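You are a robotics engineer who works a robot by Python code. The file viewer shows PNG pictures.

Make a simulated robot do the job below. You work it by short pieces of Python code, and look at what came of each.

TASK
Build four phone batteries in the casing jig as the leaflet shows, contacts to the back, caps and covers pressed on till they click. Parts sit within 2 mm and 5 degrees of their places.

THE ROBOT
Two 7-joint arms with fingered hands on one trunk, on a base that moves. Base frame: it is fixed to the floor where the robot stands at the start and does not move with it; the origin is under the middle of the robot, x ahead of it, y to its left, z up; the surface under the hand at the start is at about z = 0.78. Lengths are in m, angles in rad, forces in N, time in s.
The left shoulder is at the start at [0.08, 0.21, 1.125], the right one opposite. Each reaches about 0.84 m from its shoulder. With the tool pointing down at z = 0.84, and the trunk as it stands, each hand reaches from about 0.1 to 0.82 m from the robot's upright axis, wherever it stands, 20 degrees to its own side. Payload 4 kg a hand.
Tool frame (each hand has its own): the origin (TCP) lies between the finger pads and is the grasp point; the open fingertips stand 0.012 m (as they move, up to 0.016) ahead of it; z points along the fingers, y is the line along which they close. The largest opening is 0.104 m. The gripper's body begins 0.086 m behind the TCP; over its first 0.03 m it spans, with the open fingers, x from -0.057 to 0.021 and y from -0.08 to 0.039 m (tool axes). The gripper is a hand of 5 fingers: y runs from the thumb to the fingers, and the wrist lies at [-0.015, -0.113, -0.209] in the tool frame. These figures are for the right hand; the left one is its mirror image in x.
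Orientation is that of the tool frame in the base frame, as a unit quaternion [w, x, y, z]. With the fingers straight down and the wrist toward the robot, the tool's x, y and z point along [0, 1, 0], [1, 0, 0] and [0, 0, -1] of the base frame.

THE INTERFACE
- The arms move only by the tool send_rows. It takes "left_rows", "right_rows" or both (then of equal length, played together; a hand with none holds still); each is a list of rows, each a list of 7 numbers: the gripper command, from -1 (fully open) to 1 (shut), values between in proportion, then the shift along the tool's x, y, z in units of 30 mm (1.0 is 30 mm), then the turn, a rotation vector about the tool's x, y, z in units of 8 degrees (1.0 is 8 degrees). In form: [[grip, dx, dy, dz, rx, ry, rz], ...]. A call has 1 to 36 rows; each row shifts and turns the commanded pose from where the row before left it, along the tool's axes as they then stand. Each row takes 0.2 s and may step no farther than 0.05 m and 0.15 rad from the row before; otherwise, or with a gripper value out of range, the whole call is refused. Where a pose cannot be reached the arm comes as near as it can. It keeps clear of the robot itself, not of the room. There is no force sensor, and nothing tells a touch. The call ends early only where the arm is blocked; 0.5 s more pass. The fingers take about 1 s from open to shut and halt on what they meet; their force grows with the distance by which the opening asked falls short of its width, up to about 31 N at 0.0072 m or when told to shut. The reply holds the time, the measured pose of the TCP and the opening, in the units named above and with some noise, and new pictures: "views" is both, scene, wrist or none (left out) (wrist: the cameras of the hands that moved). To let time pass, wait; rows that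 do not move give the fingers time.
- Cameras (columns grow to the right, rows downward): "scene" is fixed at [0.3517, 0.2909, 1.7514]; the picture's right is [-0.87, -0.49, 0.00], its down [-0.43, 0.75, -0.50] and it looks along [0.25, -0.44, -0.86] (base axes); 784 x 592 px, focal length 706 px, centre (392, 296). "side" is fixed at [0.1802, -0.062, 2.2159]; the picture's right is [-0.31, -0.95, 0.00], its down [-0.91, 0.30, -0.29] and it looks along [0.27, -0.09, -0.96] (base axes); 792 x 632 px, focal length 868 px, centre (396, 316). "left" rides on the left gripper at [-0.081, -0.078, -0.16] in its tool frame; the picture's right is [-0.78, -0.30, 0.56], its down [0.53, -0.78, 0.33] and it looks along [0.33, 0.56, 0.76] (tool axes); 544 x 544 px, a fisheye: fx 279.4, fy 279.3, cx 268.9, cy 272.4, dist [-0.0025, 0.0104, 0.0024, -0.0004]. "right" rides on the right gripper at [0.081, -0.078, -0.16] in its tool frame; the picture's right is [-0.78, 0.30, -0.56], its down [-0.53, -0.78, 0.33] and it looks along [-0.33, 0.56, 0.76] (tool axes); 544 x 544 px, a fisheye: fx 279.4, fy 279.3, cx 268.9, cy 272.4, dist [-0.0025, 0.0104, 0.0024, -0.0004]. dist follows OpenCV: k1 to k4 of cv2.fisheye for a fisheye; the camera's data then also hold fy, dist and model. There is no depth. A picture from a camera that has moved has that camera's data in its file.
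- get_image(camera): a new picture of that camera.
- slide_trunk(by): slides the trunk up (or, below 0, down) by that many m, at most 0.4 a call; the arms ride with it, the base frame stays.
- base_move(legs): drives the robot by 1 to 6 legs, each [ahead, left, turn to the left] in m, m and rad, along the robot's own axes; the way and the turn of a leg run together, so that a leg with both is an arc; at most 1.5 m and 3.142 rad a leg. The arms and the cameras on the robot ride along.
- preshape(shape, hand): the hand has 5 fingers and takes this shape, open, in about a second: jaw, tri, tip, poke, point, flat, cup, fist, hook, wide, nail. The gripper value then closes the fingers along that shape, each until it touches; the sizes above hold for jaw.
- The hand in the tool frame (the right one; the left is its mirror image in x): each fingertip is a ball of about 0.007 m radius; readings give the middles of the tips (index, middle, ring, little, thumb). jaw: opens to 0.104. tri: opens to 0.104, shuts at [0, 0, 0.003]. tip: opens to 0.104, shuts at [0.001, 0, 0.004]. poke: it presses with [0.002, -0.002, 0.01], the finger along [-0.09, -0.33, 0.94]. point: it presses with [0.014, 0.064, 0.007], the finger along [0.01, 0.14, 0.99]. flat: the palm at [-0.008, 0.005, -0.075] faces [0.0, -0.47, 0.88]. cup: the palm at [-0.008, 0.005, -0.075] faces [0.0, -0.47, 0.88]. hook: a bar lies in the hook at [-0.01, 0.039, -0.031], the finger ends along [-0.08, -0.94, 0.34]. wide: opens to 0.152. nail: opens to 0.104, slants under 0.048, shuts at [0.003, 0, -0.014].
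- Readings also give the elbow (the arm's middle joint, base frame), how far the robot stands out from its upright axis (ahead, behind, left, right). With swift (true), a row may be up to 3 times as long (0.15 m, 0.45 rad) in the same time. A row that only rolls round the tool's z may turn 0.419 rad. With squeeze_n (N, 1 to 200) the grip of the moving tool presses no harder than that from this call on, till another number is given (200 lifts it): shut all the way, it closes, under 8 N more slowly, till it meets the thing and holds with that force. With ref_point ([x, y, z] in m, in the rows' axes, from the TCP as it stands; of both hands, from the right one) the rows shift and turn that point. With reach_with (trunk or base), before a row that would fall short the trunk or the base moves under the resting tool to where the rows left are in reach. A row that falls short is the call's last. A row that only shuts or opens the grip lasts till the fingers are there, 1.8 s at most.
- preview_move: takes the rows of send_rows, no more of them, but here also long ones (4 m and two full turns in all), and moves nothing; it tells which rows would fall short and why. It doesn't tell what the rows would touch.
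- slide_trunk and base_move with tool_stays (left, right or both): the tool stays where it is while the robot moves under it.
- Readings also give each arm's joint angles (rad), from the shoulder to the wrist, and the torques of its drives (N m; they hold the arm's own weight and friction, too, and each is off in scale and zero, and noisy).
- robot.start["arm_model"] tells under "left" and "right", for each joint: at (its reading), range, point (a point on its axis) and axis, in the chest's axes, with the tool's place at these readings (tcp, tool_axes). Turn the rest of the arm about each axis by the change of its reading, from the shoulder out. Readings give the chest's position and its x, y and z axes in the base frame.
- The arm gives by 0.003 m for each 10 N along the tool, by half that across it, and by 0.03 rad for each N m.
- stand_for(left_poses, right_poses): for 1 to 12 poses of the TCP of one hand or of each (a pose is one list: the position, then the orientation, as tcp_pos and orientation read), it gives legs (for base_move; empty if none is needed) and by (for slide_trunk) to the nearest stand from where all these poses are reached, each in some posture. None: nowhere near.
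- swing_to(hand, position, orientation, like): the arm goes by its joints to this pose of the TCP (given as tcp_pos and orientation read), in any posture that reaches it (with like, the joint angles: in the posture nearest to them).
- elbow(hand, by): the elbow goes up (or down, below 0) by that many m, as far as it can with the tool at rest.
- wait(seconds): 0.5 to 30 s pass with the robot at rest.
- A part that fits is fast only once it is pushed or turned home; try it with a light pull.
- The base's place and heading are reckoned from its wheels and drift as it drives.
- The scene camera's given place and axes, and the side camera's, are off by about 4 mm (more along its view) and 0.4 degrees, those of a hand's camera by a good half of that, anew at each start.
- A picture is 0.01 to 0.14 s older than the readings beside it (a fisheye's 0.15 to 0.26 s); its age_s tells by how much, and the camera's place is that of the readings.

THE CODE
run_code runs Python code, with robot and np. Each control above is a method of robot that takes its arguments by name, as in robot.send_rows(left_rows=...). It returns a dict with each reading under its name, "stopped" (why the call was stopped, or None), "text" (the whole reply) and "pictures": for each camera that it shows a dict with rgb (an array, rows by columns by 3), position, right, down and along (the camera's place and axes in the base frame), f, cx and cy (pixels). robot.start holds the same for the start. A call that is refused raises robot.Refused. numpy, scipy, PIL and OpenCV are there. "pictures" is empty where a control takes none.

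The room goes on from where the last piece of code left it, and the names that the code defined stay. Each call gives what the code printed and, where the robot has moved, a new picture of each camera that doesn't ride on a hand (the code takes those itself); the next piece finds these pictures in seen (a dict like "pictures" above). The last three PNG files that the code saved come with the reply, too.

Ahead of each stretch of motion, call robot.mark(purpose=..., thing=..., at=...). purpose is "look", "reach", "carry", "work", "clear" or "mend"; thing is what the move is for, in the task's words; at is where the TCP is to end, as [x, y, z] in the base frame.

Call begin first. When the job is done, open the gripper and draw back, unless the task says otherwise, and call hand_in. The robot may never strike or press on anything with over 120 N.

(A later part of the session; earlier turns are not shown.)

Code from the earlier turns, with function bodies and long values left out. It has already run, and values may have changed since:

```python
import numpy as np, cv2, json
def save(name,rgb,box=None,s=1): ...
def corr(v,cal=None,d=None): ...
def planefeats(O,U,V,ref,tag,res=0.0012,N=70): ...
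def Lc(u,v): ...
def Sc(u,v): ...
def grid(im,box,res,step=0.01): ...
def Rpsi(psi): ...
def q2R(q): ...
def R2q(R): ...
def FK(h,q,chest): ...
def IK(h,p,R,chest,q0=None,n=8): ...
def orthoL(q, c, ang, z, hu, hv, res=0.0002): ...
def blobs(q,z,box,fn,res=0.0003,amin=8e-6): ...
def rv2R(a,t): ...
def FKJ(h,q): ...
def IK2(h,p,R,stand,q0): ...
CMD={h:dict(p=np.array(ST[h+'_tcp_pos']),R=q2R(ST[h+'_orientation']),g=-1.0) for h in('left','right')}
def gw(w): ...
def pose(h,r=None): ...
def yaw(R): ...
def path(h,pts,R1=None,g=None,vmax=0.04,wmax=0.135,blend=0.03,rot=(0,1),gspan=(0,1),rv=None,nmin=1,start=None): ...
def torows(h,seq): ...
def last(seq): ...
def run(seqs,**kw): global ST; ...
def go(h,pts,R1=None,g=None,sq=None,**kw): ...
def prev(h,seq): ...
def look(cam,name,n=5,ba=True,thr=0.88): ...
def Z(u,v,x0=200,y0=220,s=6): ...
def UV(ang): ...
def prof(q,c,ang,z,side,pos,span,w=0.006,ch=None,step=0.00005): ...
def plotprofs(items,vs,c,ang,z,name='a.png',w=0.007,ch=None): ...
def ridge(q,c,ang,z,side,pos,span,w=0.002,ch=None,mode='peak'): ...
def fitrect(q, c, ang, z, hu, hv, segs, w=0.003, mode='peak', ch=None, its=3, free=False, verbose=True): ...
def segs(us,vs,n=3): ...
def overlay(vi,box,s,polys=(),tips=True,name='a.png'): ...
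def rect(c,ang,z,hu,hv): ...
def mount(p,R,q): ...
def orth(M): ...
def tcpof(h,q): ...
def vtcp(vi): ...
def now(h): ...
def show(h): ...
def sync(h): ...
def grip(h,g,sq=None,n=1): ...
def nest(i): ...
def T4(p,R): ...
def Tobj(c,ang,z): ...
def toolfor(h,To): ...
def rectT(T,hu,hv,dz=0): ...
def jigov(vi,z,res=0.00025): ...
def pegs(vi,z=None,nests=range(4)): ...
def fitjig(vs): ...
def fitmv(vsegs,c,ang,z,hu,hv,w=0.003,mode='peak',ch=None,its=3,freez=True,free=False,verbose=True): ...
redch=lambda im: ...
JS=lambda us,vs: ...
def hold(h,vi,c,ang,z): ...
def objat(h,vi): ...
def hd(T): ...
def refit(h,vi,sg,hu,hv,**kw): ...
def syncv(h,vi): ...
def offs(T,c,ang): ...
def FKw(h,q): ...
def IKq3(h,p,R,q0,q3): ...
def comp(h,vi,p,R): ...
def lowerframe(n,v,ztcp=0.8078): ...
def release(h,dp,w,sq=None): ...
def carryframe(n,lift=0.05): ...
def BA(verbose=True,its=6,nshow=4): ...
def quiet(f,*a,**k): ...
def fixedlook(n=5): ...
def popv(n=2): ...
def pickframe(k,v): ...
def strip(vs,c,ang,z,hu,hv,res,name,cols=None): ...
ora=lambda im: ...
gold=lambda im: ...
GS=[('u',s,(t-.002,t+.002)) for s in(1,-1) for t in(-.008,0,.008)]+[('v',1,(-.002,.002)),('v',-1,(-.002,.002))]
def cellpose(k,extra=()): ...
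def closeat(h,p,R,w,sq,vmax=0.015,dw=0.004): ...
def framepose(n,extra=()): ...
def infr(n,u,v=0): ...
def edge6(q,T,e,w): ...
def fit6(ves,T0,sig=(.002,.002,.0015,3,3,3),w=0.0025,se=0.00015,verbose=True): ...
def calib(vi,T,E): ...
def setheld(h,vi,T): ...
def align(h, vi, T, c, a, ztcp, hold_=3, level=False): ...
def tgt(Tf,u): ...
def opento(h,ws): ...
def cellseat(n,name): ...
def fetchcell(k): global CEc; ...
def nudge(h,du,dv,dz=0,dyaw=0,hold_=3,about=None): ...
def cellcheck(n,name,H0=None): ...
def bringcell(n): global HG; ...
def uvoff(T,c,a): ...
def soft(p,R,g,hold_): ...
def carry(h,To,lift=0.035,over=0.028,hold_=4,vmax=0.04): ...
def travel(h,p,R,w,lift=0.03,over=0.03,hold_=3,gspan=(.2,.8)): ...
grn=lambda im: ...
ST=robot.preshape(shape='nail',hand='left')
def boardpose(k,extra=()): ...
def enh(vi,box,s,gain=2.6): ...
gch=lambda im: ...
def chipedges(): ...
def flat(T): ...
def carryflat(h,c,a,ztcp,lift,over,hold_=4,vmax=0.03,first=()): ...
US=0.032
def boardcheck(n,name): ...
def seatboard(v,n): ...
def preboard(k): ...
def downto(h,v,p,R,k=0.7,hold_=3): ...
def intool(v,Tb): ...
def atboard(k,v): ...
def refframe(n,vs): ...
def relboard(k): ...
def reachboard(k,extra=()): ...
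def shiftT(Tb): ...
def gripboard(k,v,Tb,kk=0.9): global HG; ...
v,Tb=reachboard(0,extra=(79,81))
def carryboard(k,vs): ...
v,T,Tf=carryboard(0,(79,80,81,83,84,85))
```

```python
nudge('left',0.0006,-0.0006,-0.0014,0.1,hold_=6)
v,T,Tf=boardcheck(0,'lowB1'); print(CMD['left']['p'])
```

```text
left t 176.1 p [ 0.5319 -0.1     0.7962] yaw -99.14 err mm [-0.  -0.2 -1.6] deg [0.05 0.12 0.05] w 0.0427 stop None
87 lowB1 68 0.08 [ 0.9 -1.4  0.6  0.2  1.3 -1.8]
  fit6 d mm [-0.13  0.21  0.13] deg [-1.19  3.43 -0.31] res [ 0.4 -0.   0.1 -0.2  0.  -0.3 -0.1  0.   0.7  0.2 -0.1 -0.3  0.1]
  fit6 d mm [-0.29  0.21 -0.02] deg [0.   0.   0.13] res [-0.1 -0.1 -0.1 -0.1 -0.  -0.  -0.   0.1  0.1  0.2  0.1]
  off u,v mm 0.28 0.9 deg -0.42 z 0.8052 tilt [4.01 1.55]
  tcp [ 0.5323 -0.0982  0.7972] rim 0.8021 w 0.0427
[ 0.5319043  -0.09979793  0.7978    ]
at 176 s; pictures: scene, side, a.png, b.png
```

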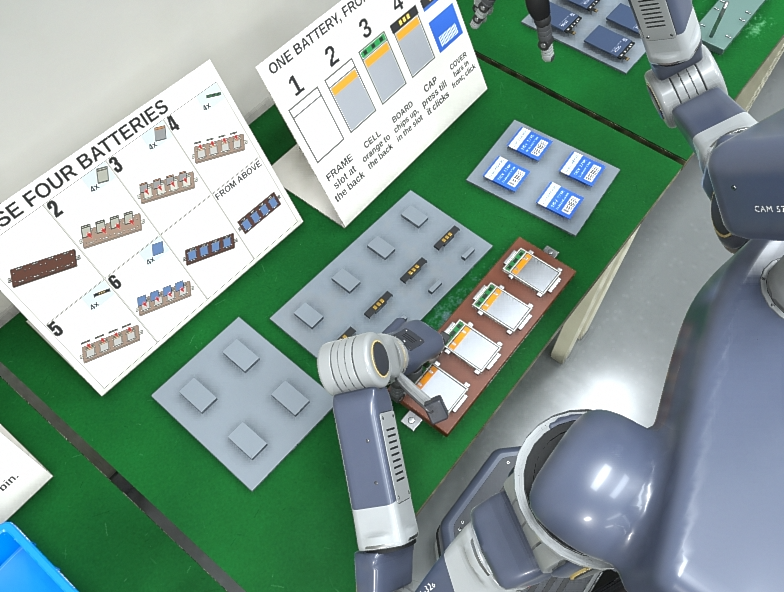

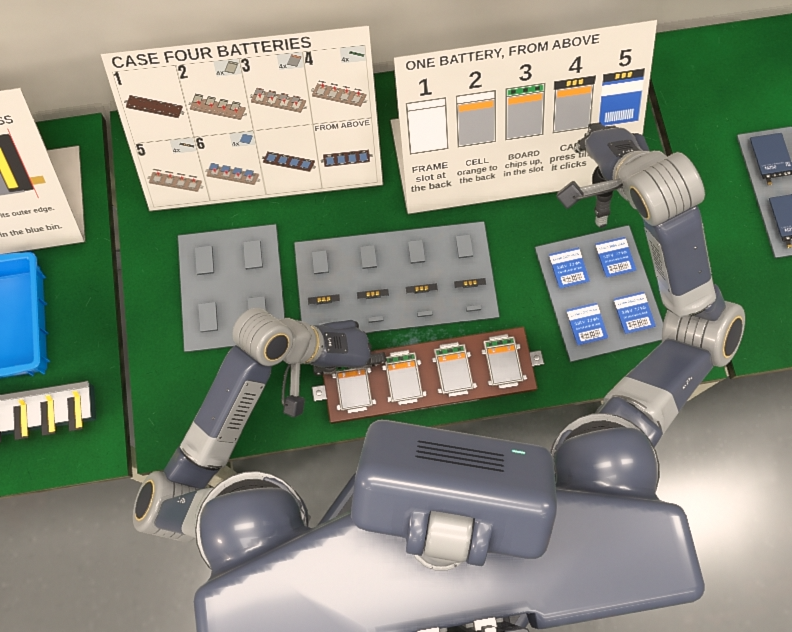

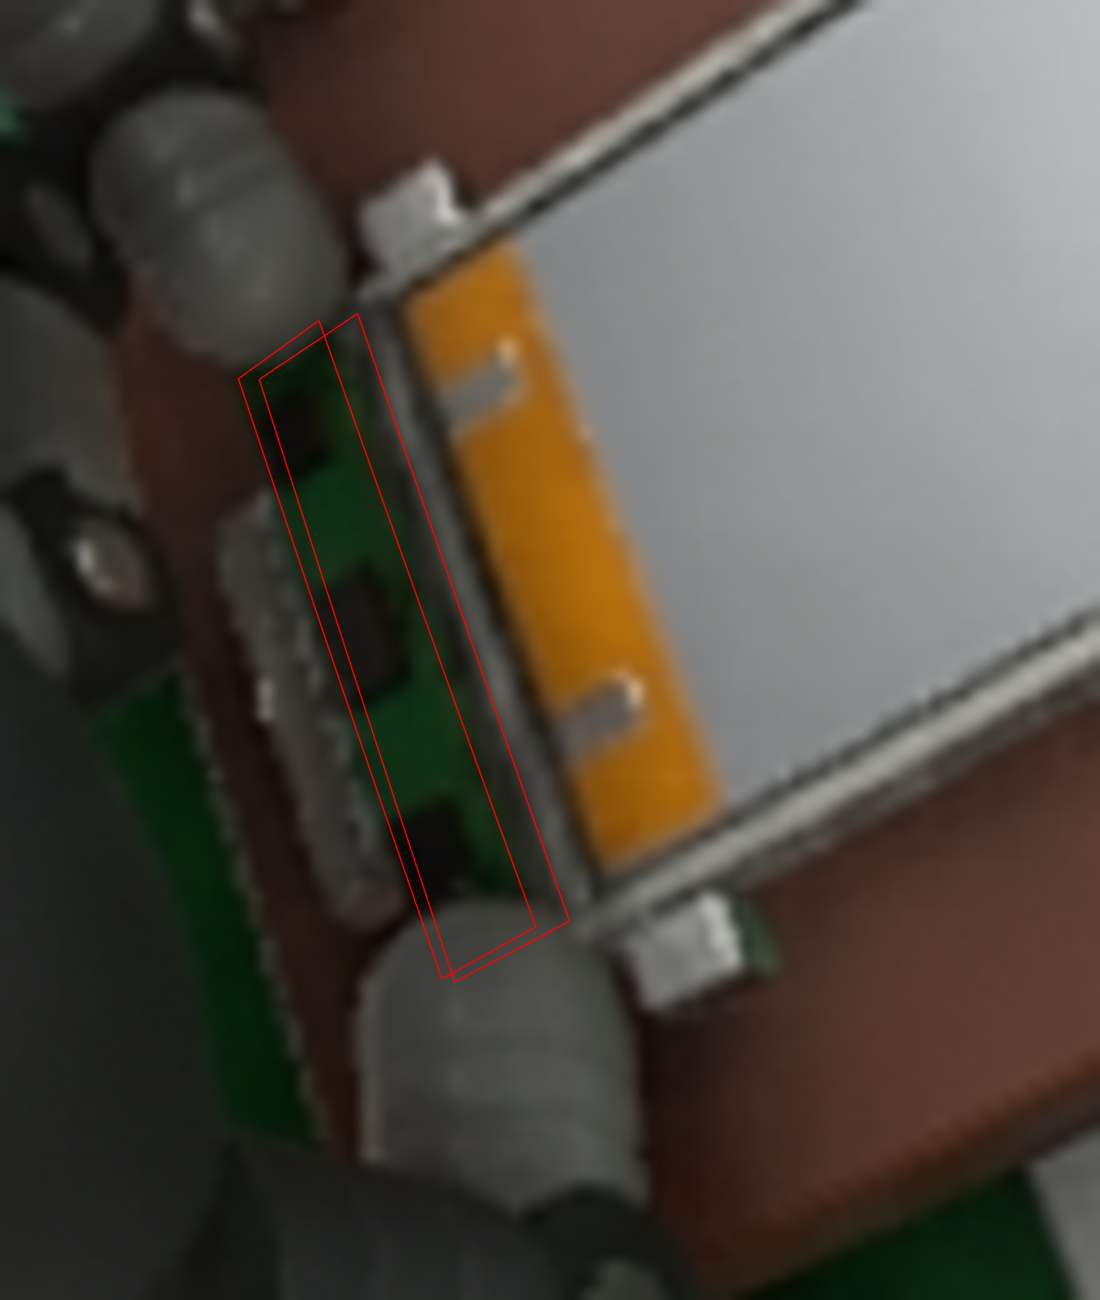

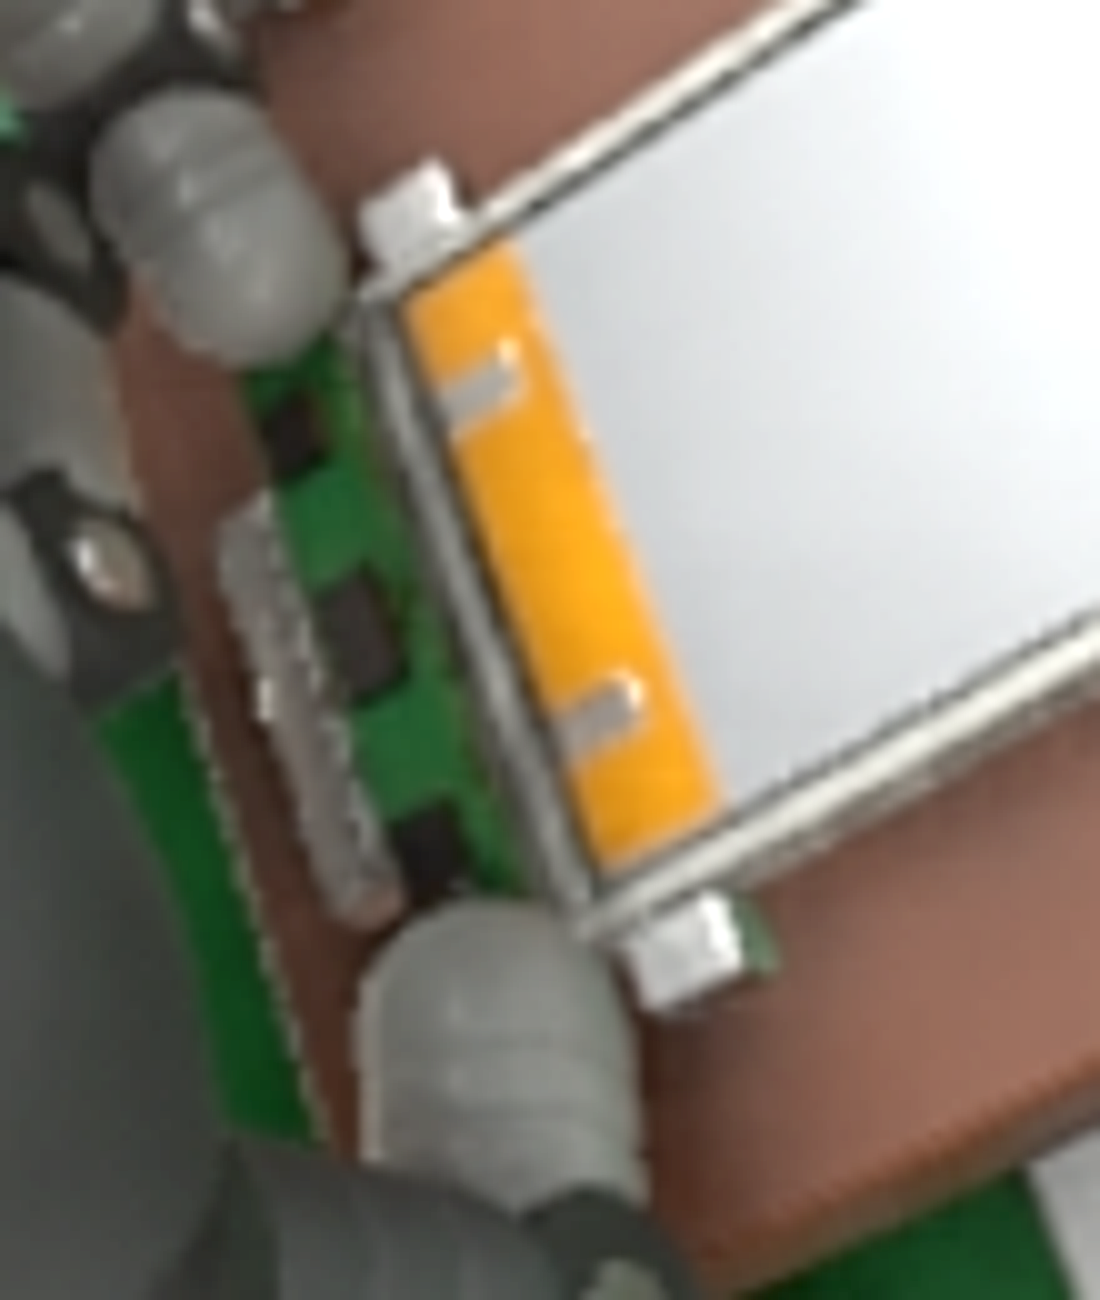

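```python
nudge('left',-0.0001,-0.0008,0,0.1,hold_=5)
v,T,Tf=boardcheck(0,'lowB1b'); print(CMD['left']['p'])
```

```text
left t 177.2 p [ 0.5319 -0.1     0.7962] yaw -99.14 err mm [ 0.2  0.6 -1.6] deg [ 0.06  0.12 -0.05] w 0.0427 stop None
88 lowB1b 68 0.08 [ 0.9 -1.4  0.5  0.3  1.2 -1.8]
  fit6 d mm [-0.08  0.28  0.2 ] deg [-0.98  4.62 -0.16] res [ 0.4 -0.1  0.1 -0.1 -0.  -0.4 -0.1  0.1  0.1  0.1 -0.1 -0.1  0.1]
  fit6 d mm [-0.32  0.18 -0.02] deg [0.   0.   0.19] res [-0.  -0.1 -0.2 -0.  -0.   0.   0.   0.1  0.1  0.2  0.1]
  off u,v mm 0.29 0.95 deg -0.34 z 0.8053 tilt [5.14 1.14]
  tcp [ 0.5322 -0.0982  0.7972] rim 0.8021 w 0.0427
[ 0.5316784  -0.10057186  0.7978    ]
at 177 s; pictures: scene, side, a.png, b.png
```

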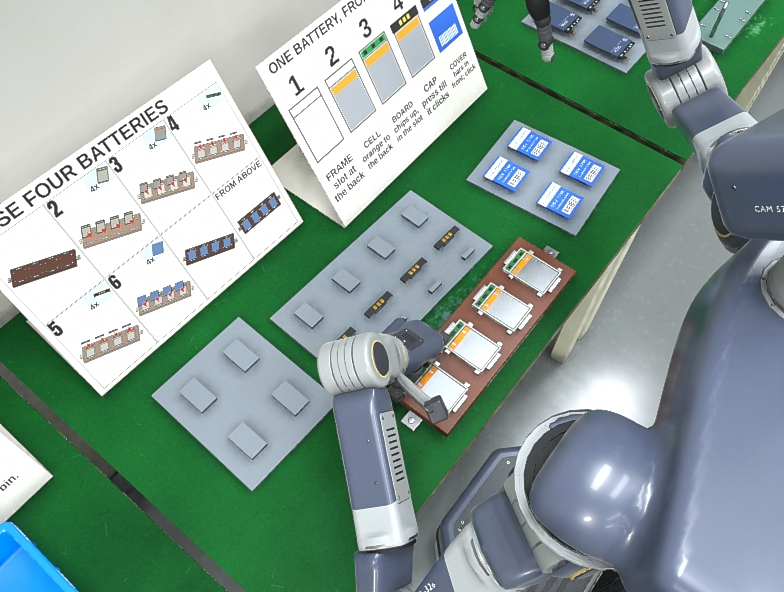

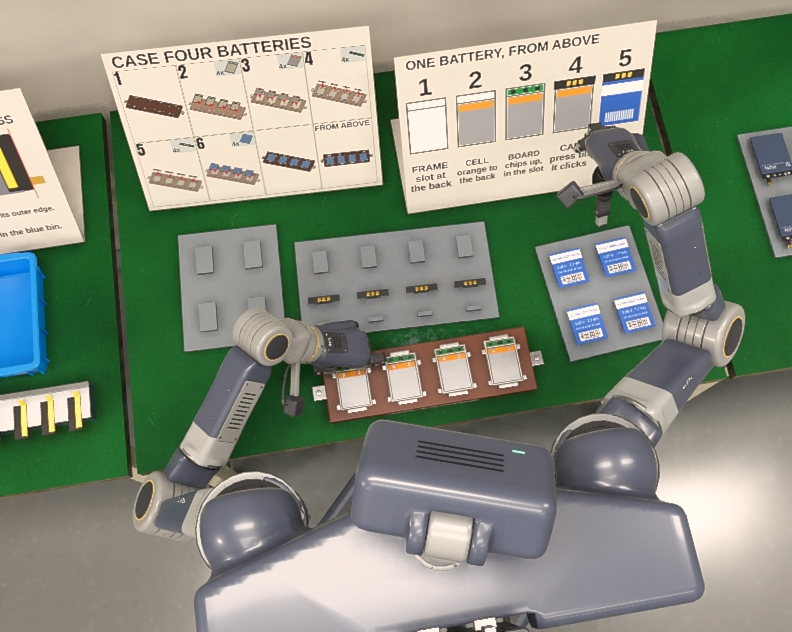

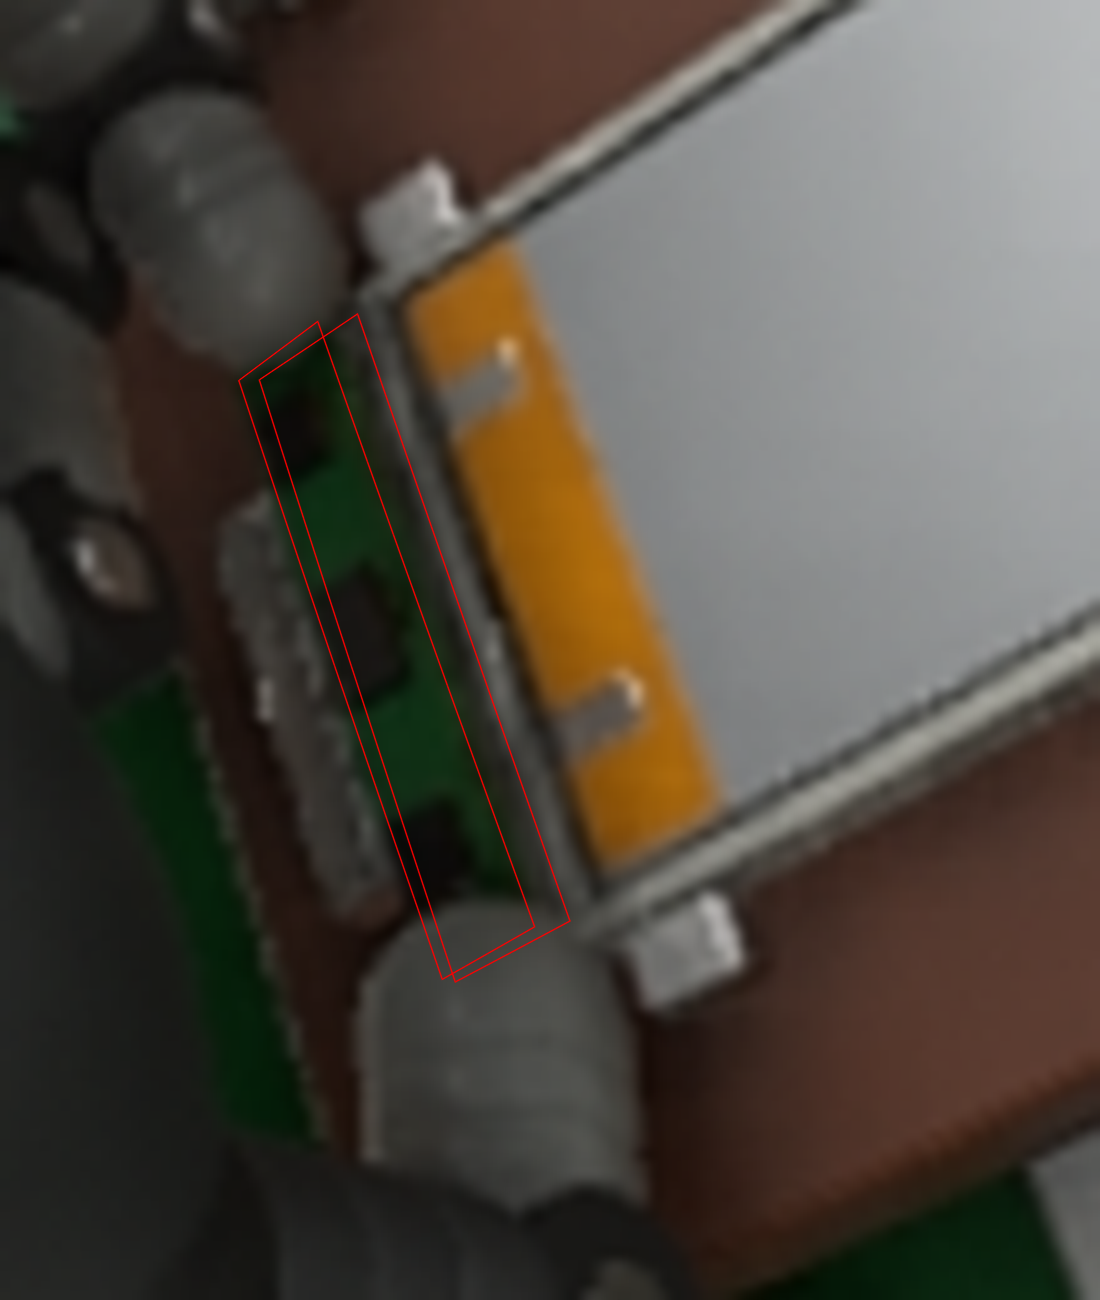

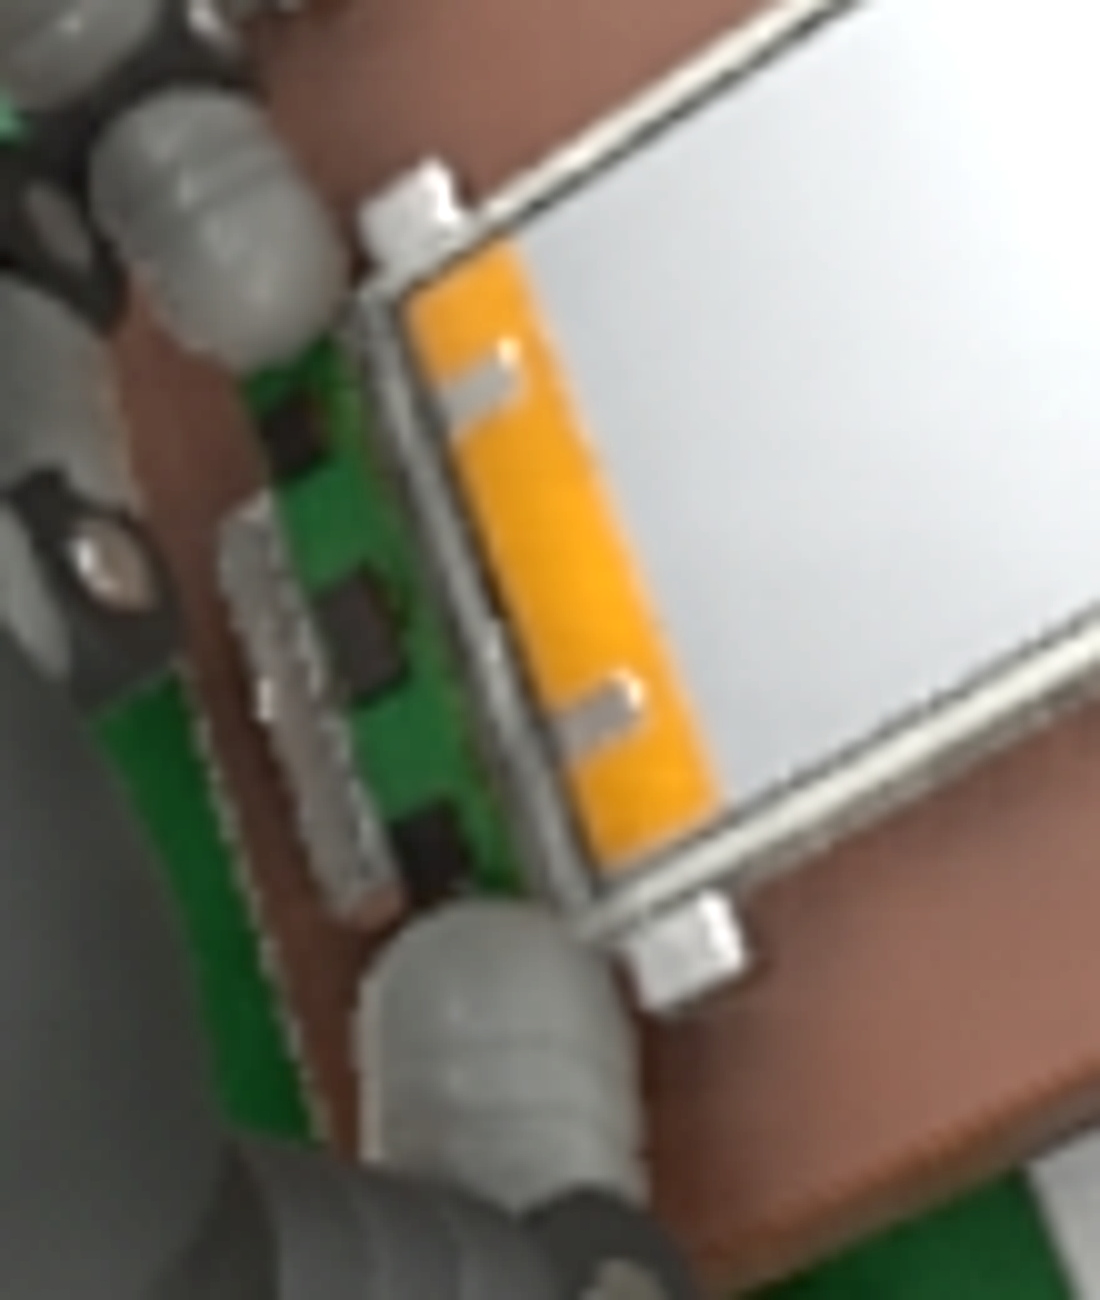

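```python
nudge('left',-0.0001,-0.0003,0,0,hold_=5)
v,T,Tf=boardcheck(0,'lowB1c'); print(CMD['left']['p'])
```

```text
left t 178.3 p [ 0.5322 -0.1001  0.7973] yaw -99.19 err mm [ 0.7  0.7 -0.5] deg [-0.1   0.02 -0.1 ] w 0.0427 stop None
89 lowB1c 67 0.07 [-0.8  1.3 -0.5 -0.1  0.3 -0.9]
  fit6 d mm [-0.07  0.25  0.18] deg [-1.29  5.18 -0.05] res [ 0.4 -0.1  0.1 -0.1  0.  -0.3 -0.   0.   0.3  0.2 -0.2 -0.3  0. ]
  fit6 d mm [-0.28  0.15 -0.01] deg [0.   0.   0.12] res [-0.  -0.1 -0.2 -0.1  0.   0.   0.   0.   0.   0.2  0.1]
  off u,v mm 0.41 -0.01 deg -0.2 z 0.8059 tilt [5.74 1.36]
  tcp [ 0.5322 -0.0992  0.7978] rim 0.8021 w 0.0427
[ 0.53153198 -0.10085215  0.7978    ]
at 178 s; pictures: scene, side, a.png, b.png
```

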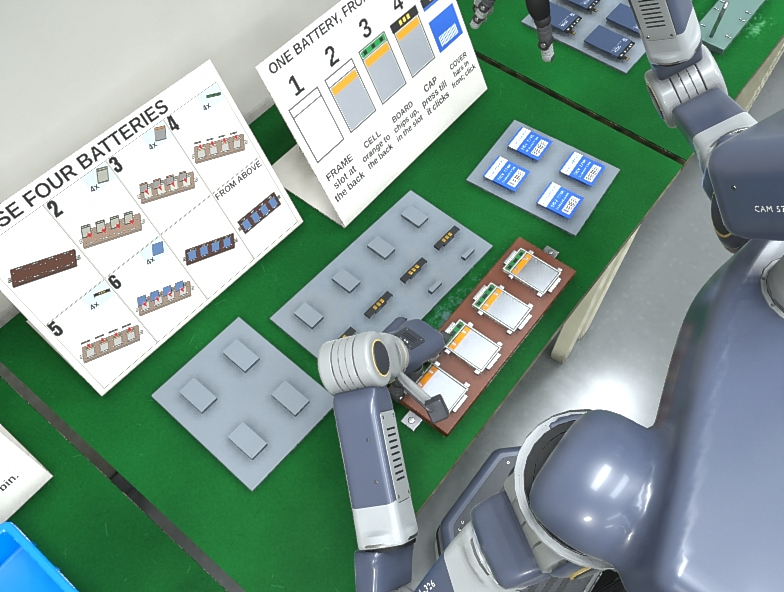

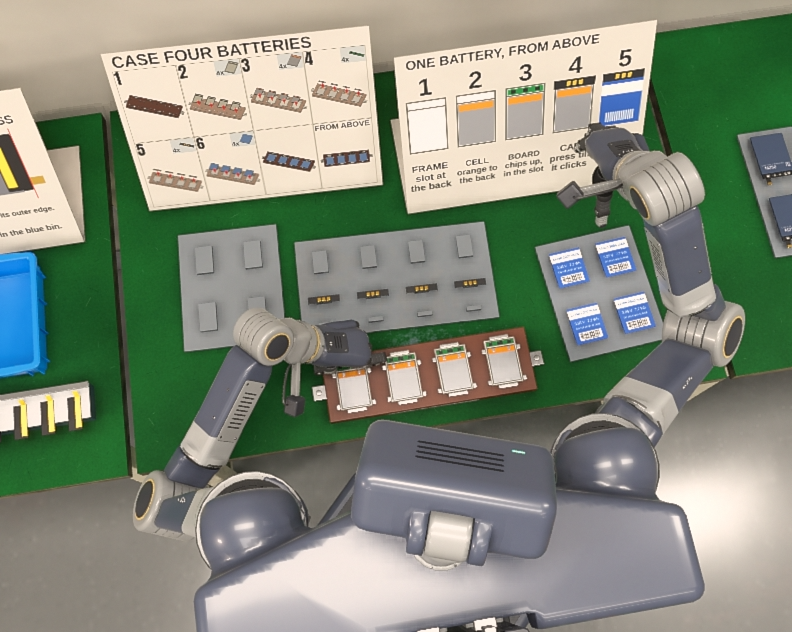

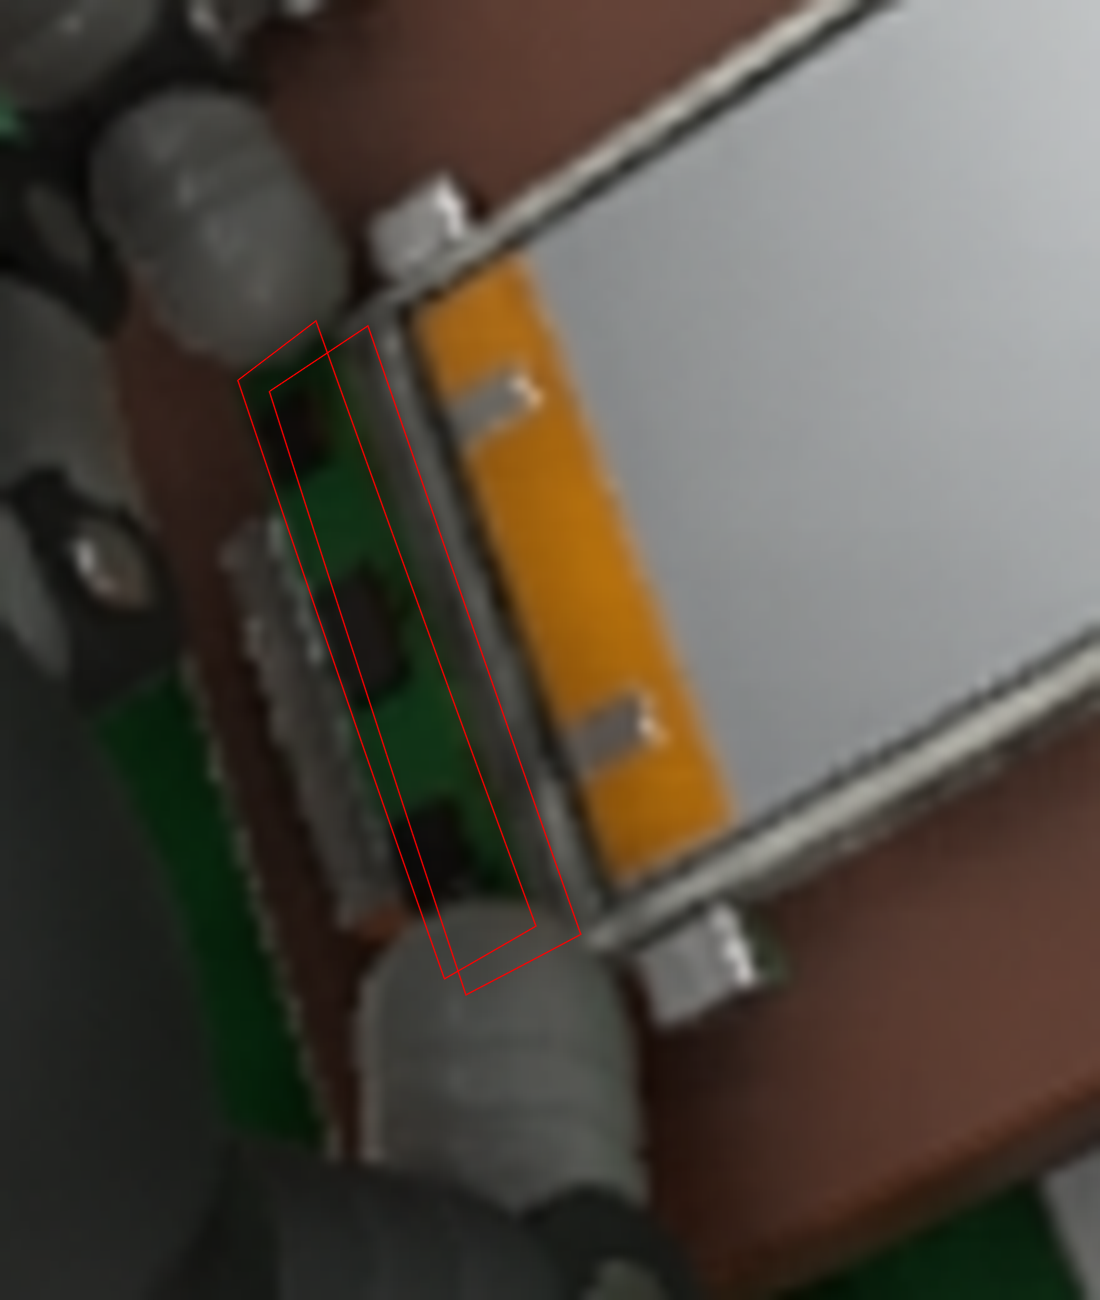

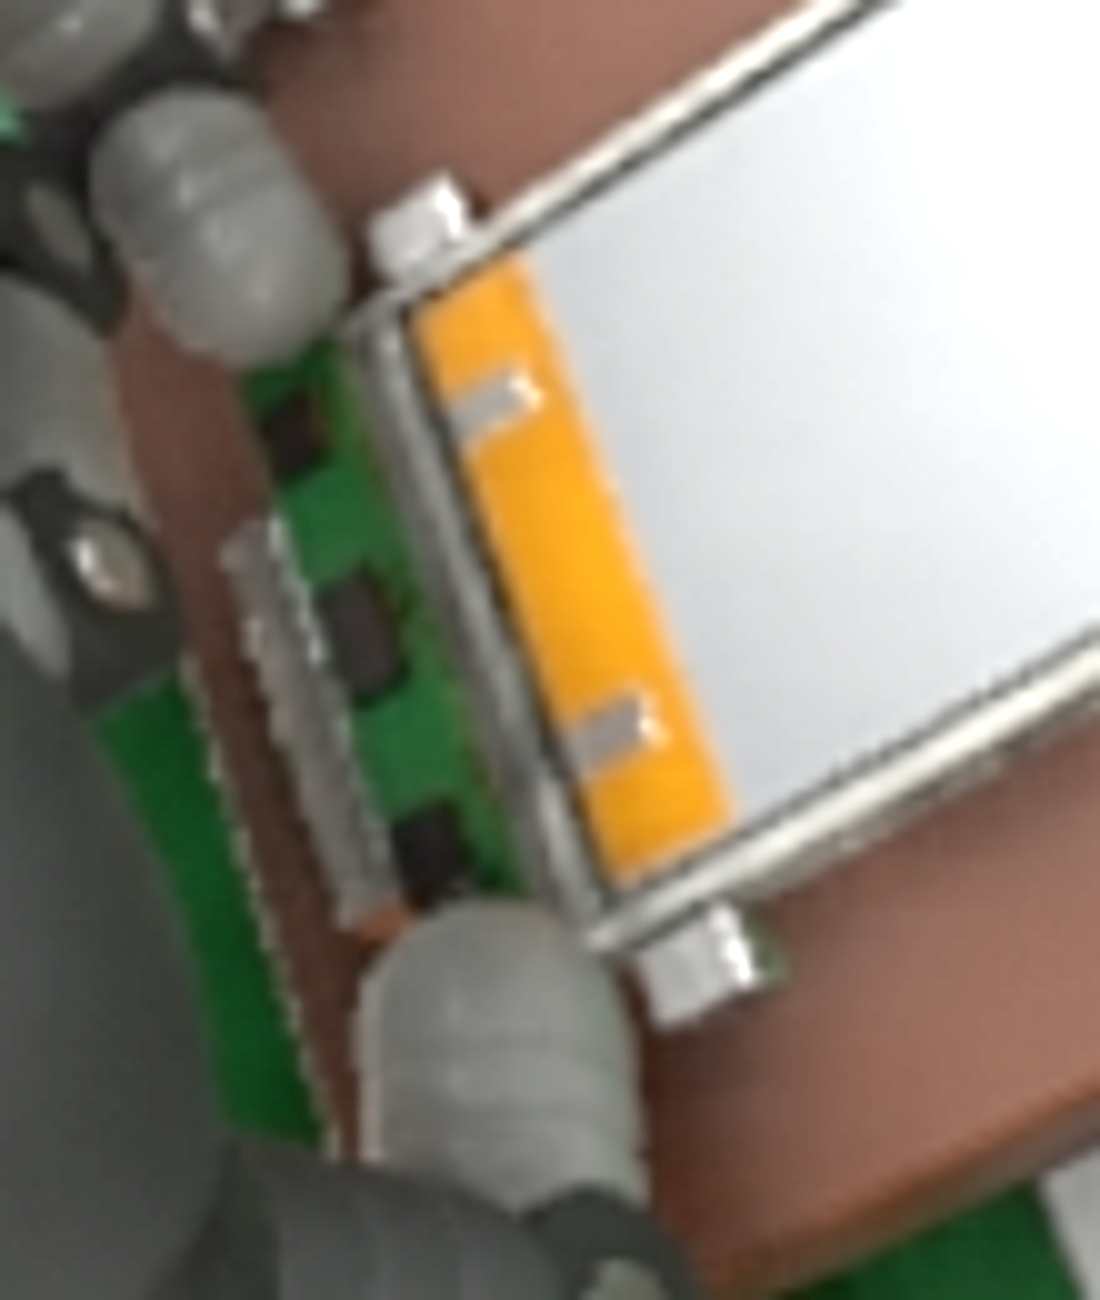

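```python
v=relboard(0)
```

```text
left t 179.7 p [ 0.5322 -0.1001  0.7973] yaw -99.19 err mm [ 0.7  0.7 -0.5] deg [-0.1   0.02 -0.1 ] w 0.0496 stop None
90 relB1 67 0.07 [-0.7  1.2 -0.5 -0.1  0.3 -0.9]
  fit6 d mm [ 0.04 -0.37  0.99] deg [ 0.68 -0.43  0.64] res [-0.1 -0.   0.1 -0.   0.   0.  -0.1  0.1]
  off u,v mm 0.04 -0.37 deg 0.64 z 0.799 tilt [-0.53 -0.6 ]
at 180 s; pictures: scene, side, b.png
```

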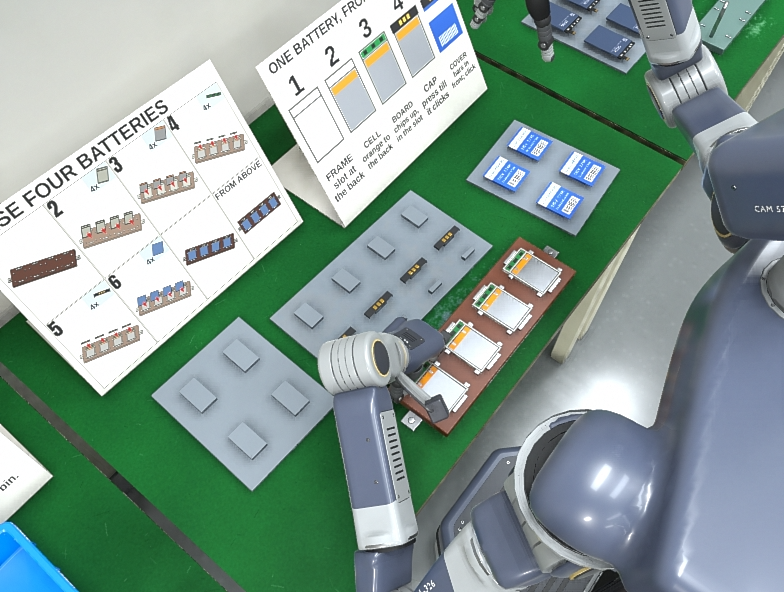

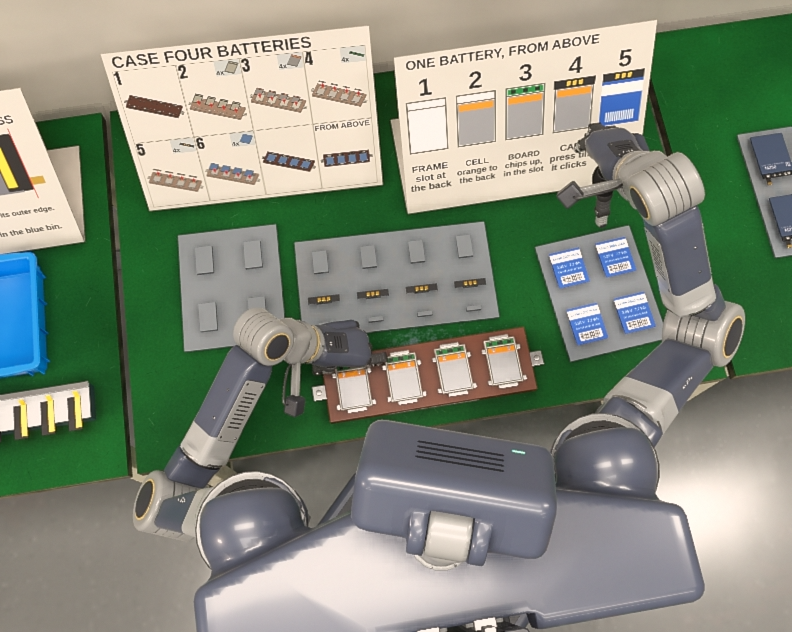

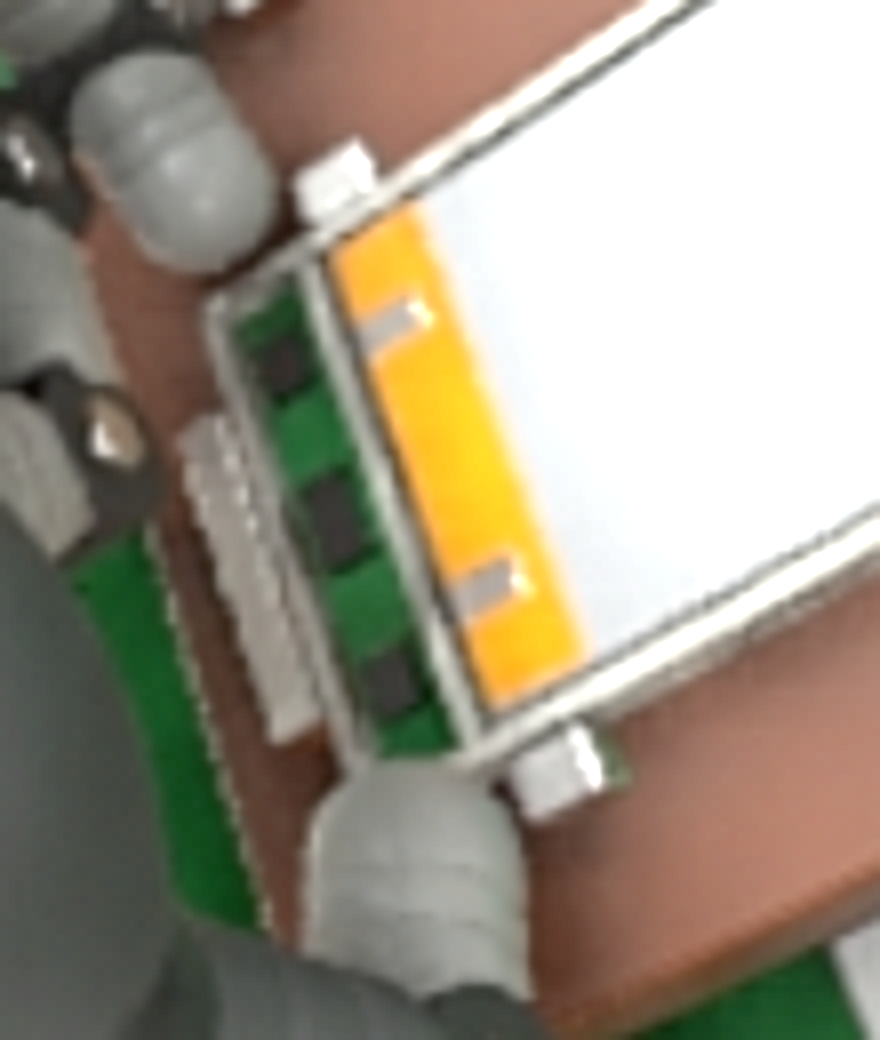

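```python
CAP=[(np.array(c),-11.8,0.795) for c in((0.6625,-0.0937),(0.645,-0.175),(0.628,-0.258),(0.610,-0.340))]
cand=[0,1,3,4,5,6,7,8,11,17,21,25,31,32,34,36,39,41,45,47,51,53,58,59,60,65,69,70,73,76,79,81,84,86]
rows=[]
for k in range(4):
    ims=[]
    for i in cand:
        q=corr(i); im=orthoL(q,CAP[k][0],-11.8,0.795,0.012,0.034,res=0.0004).copy()
        cv2.putText(im,str(i),(2,12),cv2.FONT_HERSHEY_SIMPLEX,0.45,(255,0,0),1); ims.append(im)
    ims+= [np.zeros_like(ims[0])]*(36-len(ims))
    rows.append(np.vstack([np.hstack(ims[j*9:j*9+9]) for j in range(4)]))
save('a.png',np.vstack(rows))
```

```text
at 180 s; pictures: a.png
```

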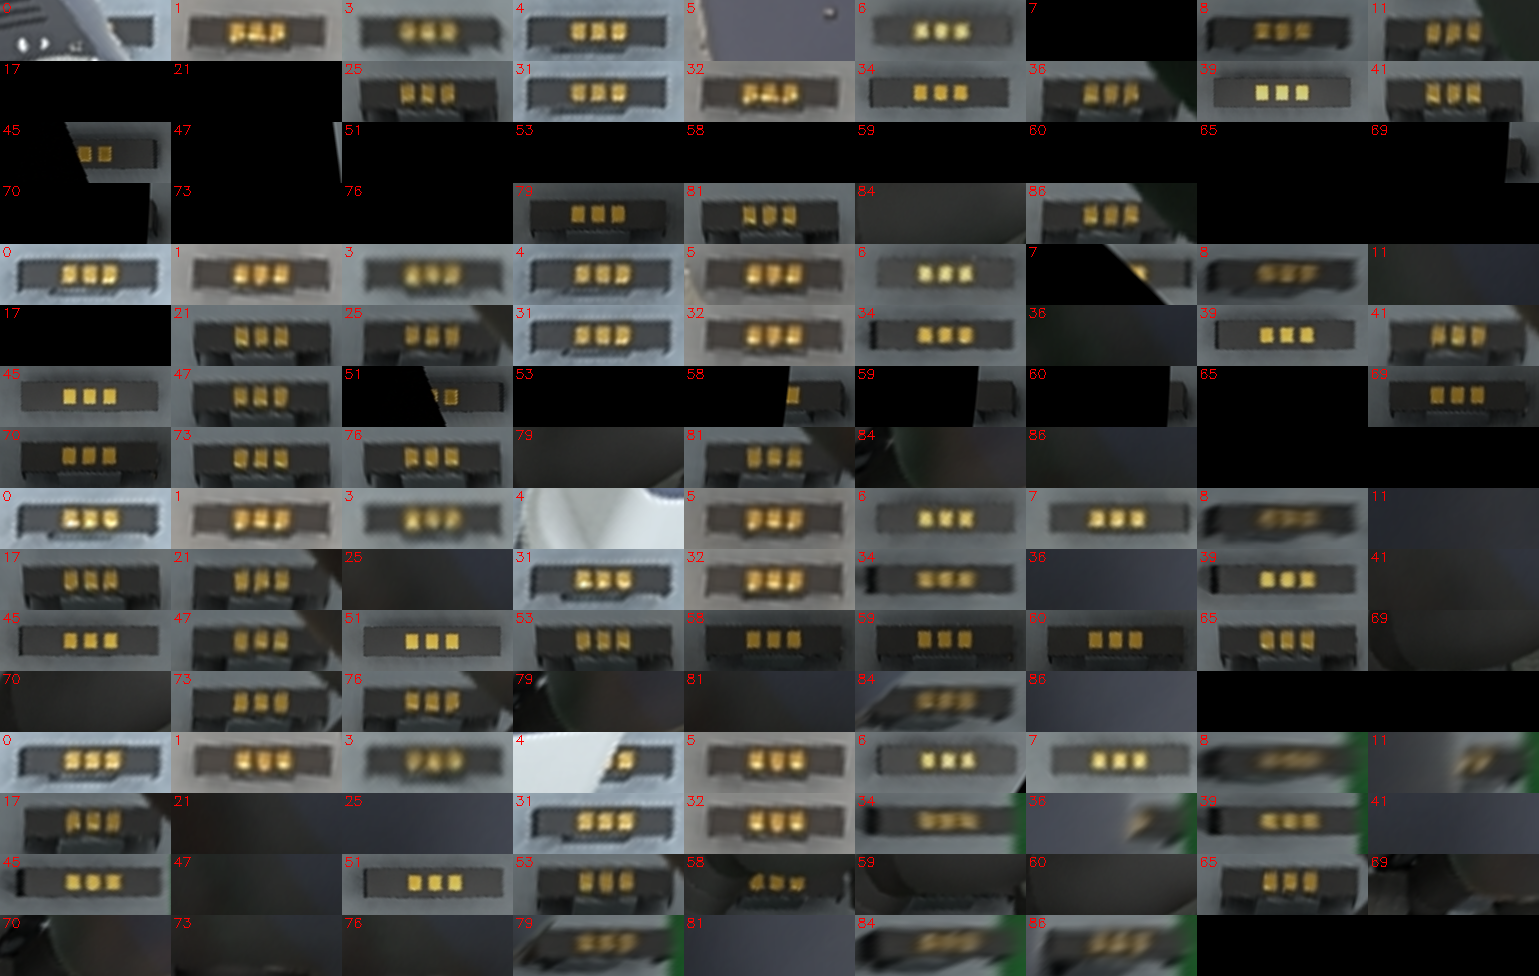

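```python
CV=[(34,39,79,81,41,25,6,86),(39,45,34,69,70,73,76,21,47),(45,51,39,58,59,65,53,17),(51,45,65,53,6,7,17)]
for k in range(4):
    CAP[k]=fitmv([(i,GS) for i in CV[k]],*CAP[k],0.0033,0.0105,w=0.0025,mode='bright',ch=gold,its=4)
ims=[]
for i,k in((39,0),(79,0),(81,0),(45,1),(69,1),(73,1),(58,2),(65,2)):
    im=orthoL(corr(i),CAP[k][0],CAP[k][1],CAP[k][2],0.016,0.034,res=0.0001).astype(float)
    im=(255*np.clip(im/255*2.2,0,1)**0.8).astype(np.uint8)
    for x in(340-273,340+273): im[::6,x]=(255,0,0)
    for y in(100,220): im[y,::6]=(255,0,0)
    ims.append(im)
save('a.png',np.vstack([np.hstack(ims[j*2:j*2+2]) for j in range(4)]))
```

```text
fit [ 0.6622 -0.0936] -11.43 z 0.7949 h 3.3 10.5 n 64 mad 0.25 out 12
fit [ 0.645  -0.1767] -11.44 z 0.7949 h 3.3 10.5 n 72 mad 0.27 out 19
fit [ 0.6277 -0.2599] -12.21 z 0.7951 h 3.3 10.5 n 64 mad 0.26 out 12
fit [ 0.6103 -0.3432] -12.08 z 0.795 h 3.3 10.5 n 56 mad 0.26 out 11
at 180 s; pictures: a.png
```

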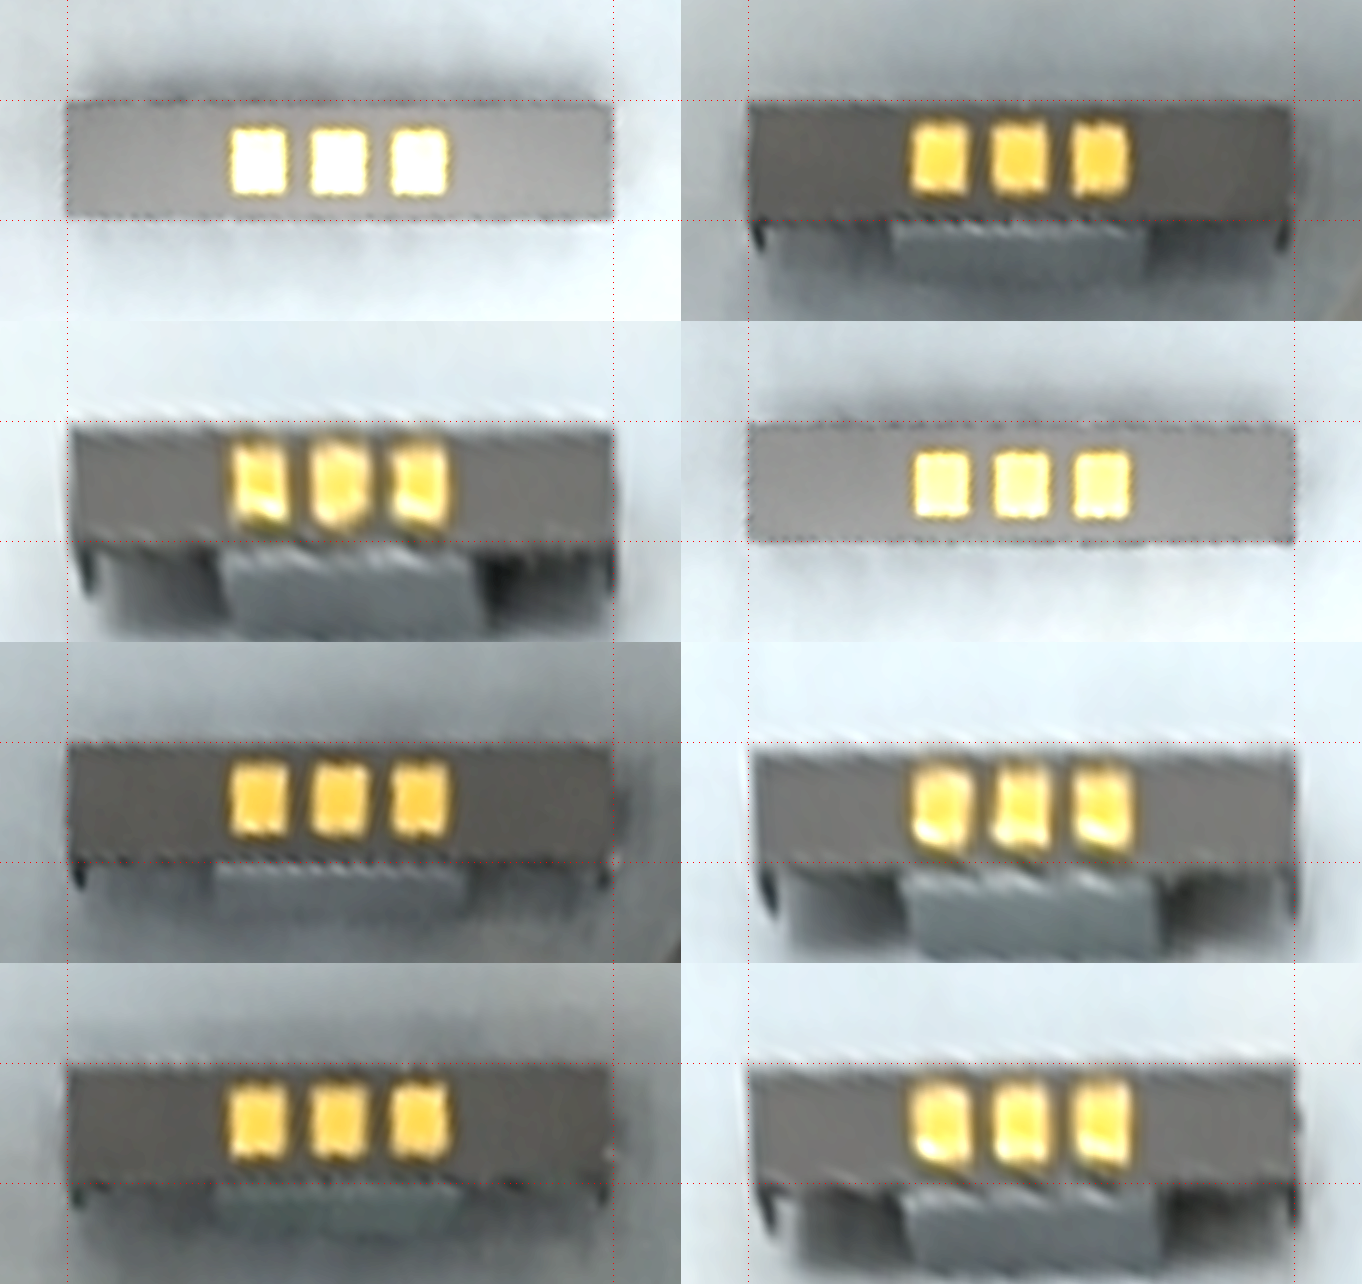

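```python
CB=[('u',1,(-0.025,-0.014)),('u',1,(0.014,0.025)),('u',-1,(-0.025,-0.014)),('u',-1,(0.014,0.025)),('v',1,(-0.004,0.004)),('v',-1,(-0.004,0.004))]
TOPV=[(34,39),(39,45),(45,51),(51,)]
for k in range(4):
    r_=fitmv([(i,CB) for i in TOPV[k]],*CAP[k],0.0058,0.0273,w=0.0015,mode='dark',its=3,freez=False)
    CAP[k]=(CAP[k][0],r_[1],CAP[k][2])
c,a,z=CAP[0]; U,V=UV(a); p=np.r_[c,0.7995]+0.0002*V-0.0005*U
robot.mark(purpose='reach',thing='cap 1',at=[float(c[0]),float(c[1]),0.789])
travel('left',p,Rpsi(a-90),0.062,lift=0.03,over=0.028,hold_=5)
v=look('left','preCap1'); print(ST['left_fingertips']); intool(v,Tobj(*CAP[0]))
overlay(v,(215,235,345,395),8,[rectT(Tobj(*CAP[0]),.0058,.0273)])
save('b.png',enh(v,(215,235,345,395),8,2.4))
```

```text
fit [ 0.6622 -0.0936] -11.67 z 0.7949 h 5.8 27.3 n 12 mad 0.18 out 1
fit [ 0.6449 -0.1767] -11.66 z 0.7949 h 5.8 27.3 n 12 mad 0.2 out 1
fit [ 0.6274 -0.2598] -11.51 z 0.7951 h 5.8 27.3 n 12 mad 0.15 out 1
fit [ 0.6103 -0.3424] -11.64 z 0.795 h 5.8 27.3 n 6 mad 0.27 out 2
left t 182.8 p [ 0.6636 -0.0921  0.7994] yaw -101.70 err mm [ 1.9  1.2 -0.1] deg [-0.28  0.12 -0.04] w 0.0623 stop None
91 preCap1 81 0.09 [0.2 1.2 0.9 0.2 0.1 0.1]
[[0.0004, 0.0382, -0.003], [0.0088, -0.004, -0.0469], [0.025, -0.0064, -0.0546], [0.0364, -0.0096, -0.0621], [-0.0003, -0.0386, -0.0039]]
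  in tool mm [-0.89  1.86  4.22] yaw 0.11 tcp [ 0.6634 -0.092   0.7991] w 0.0623
at 183 s; pictures: scene, side, a.png, b.png
```

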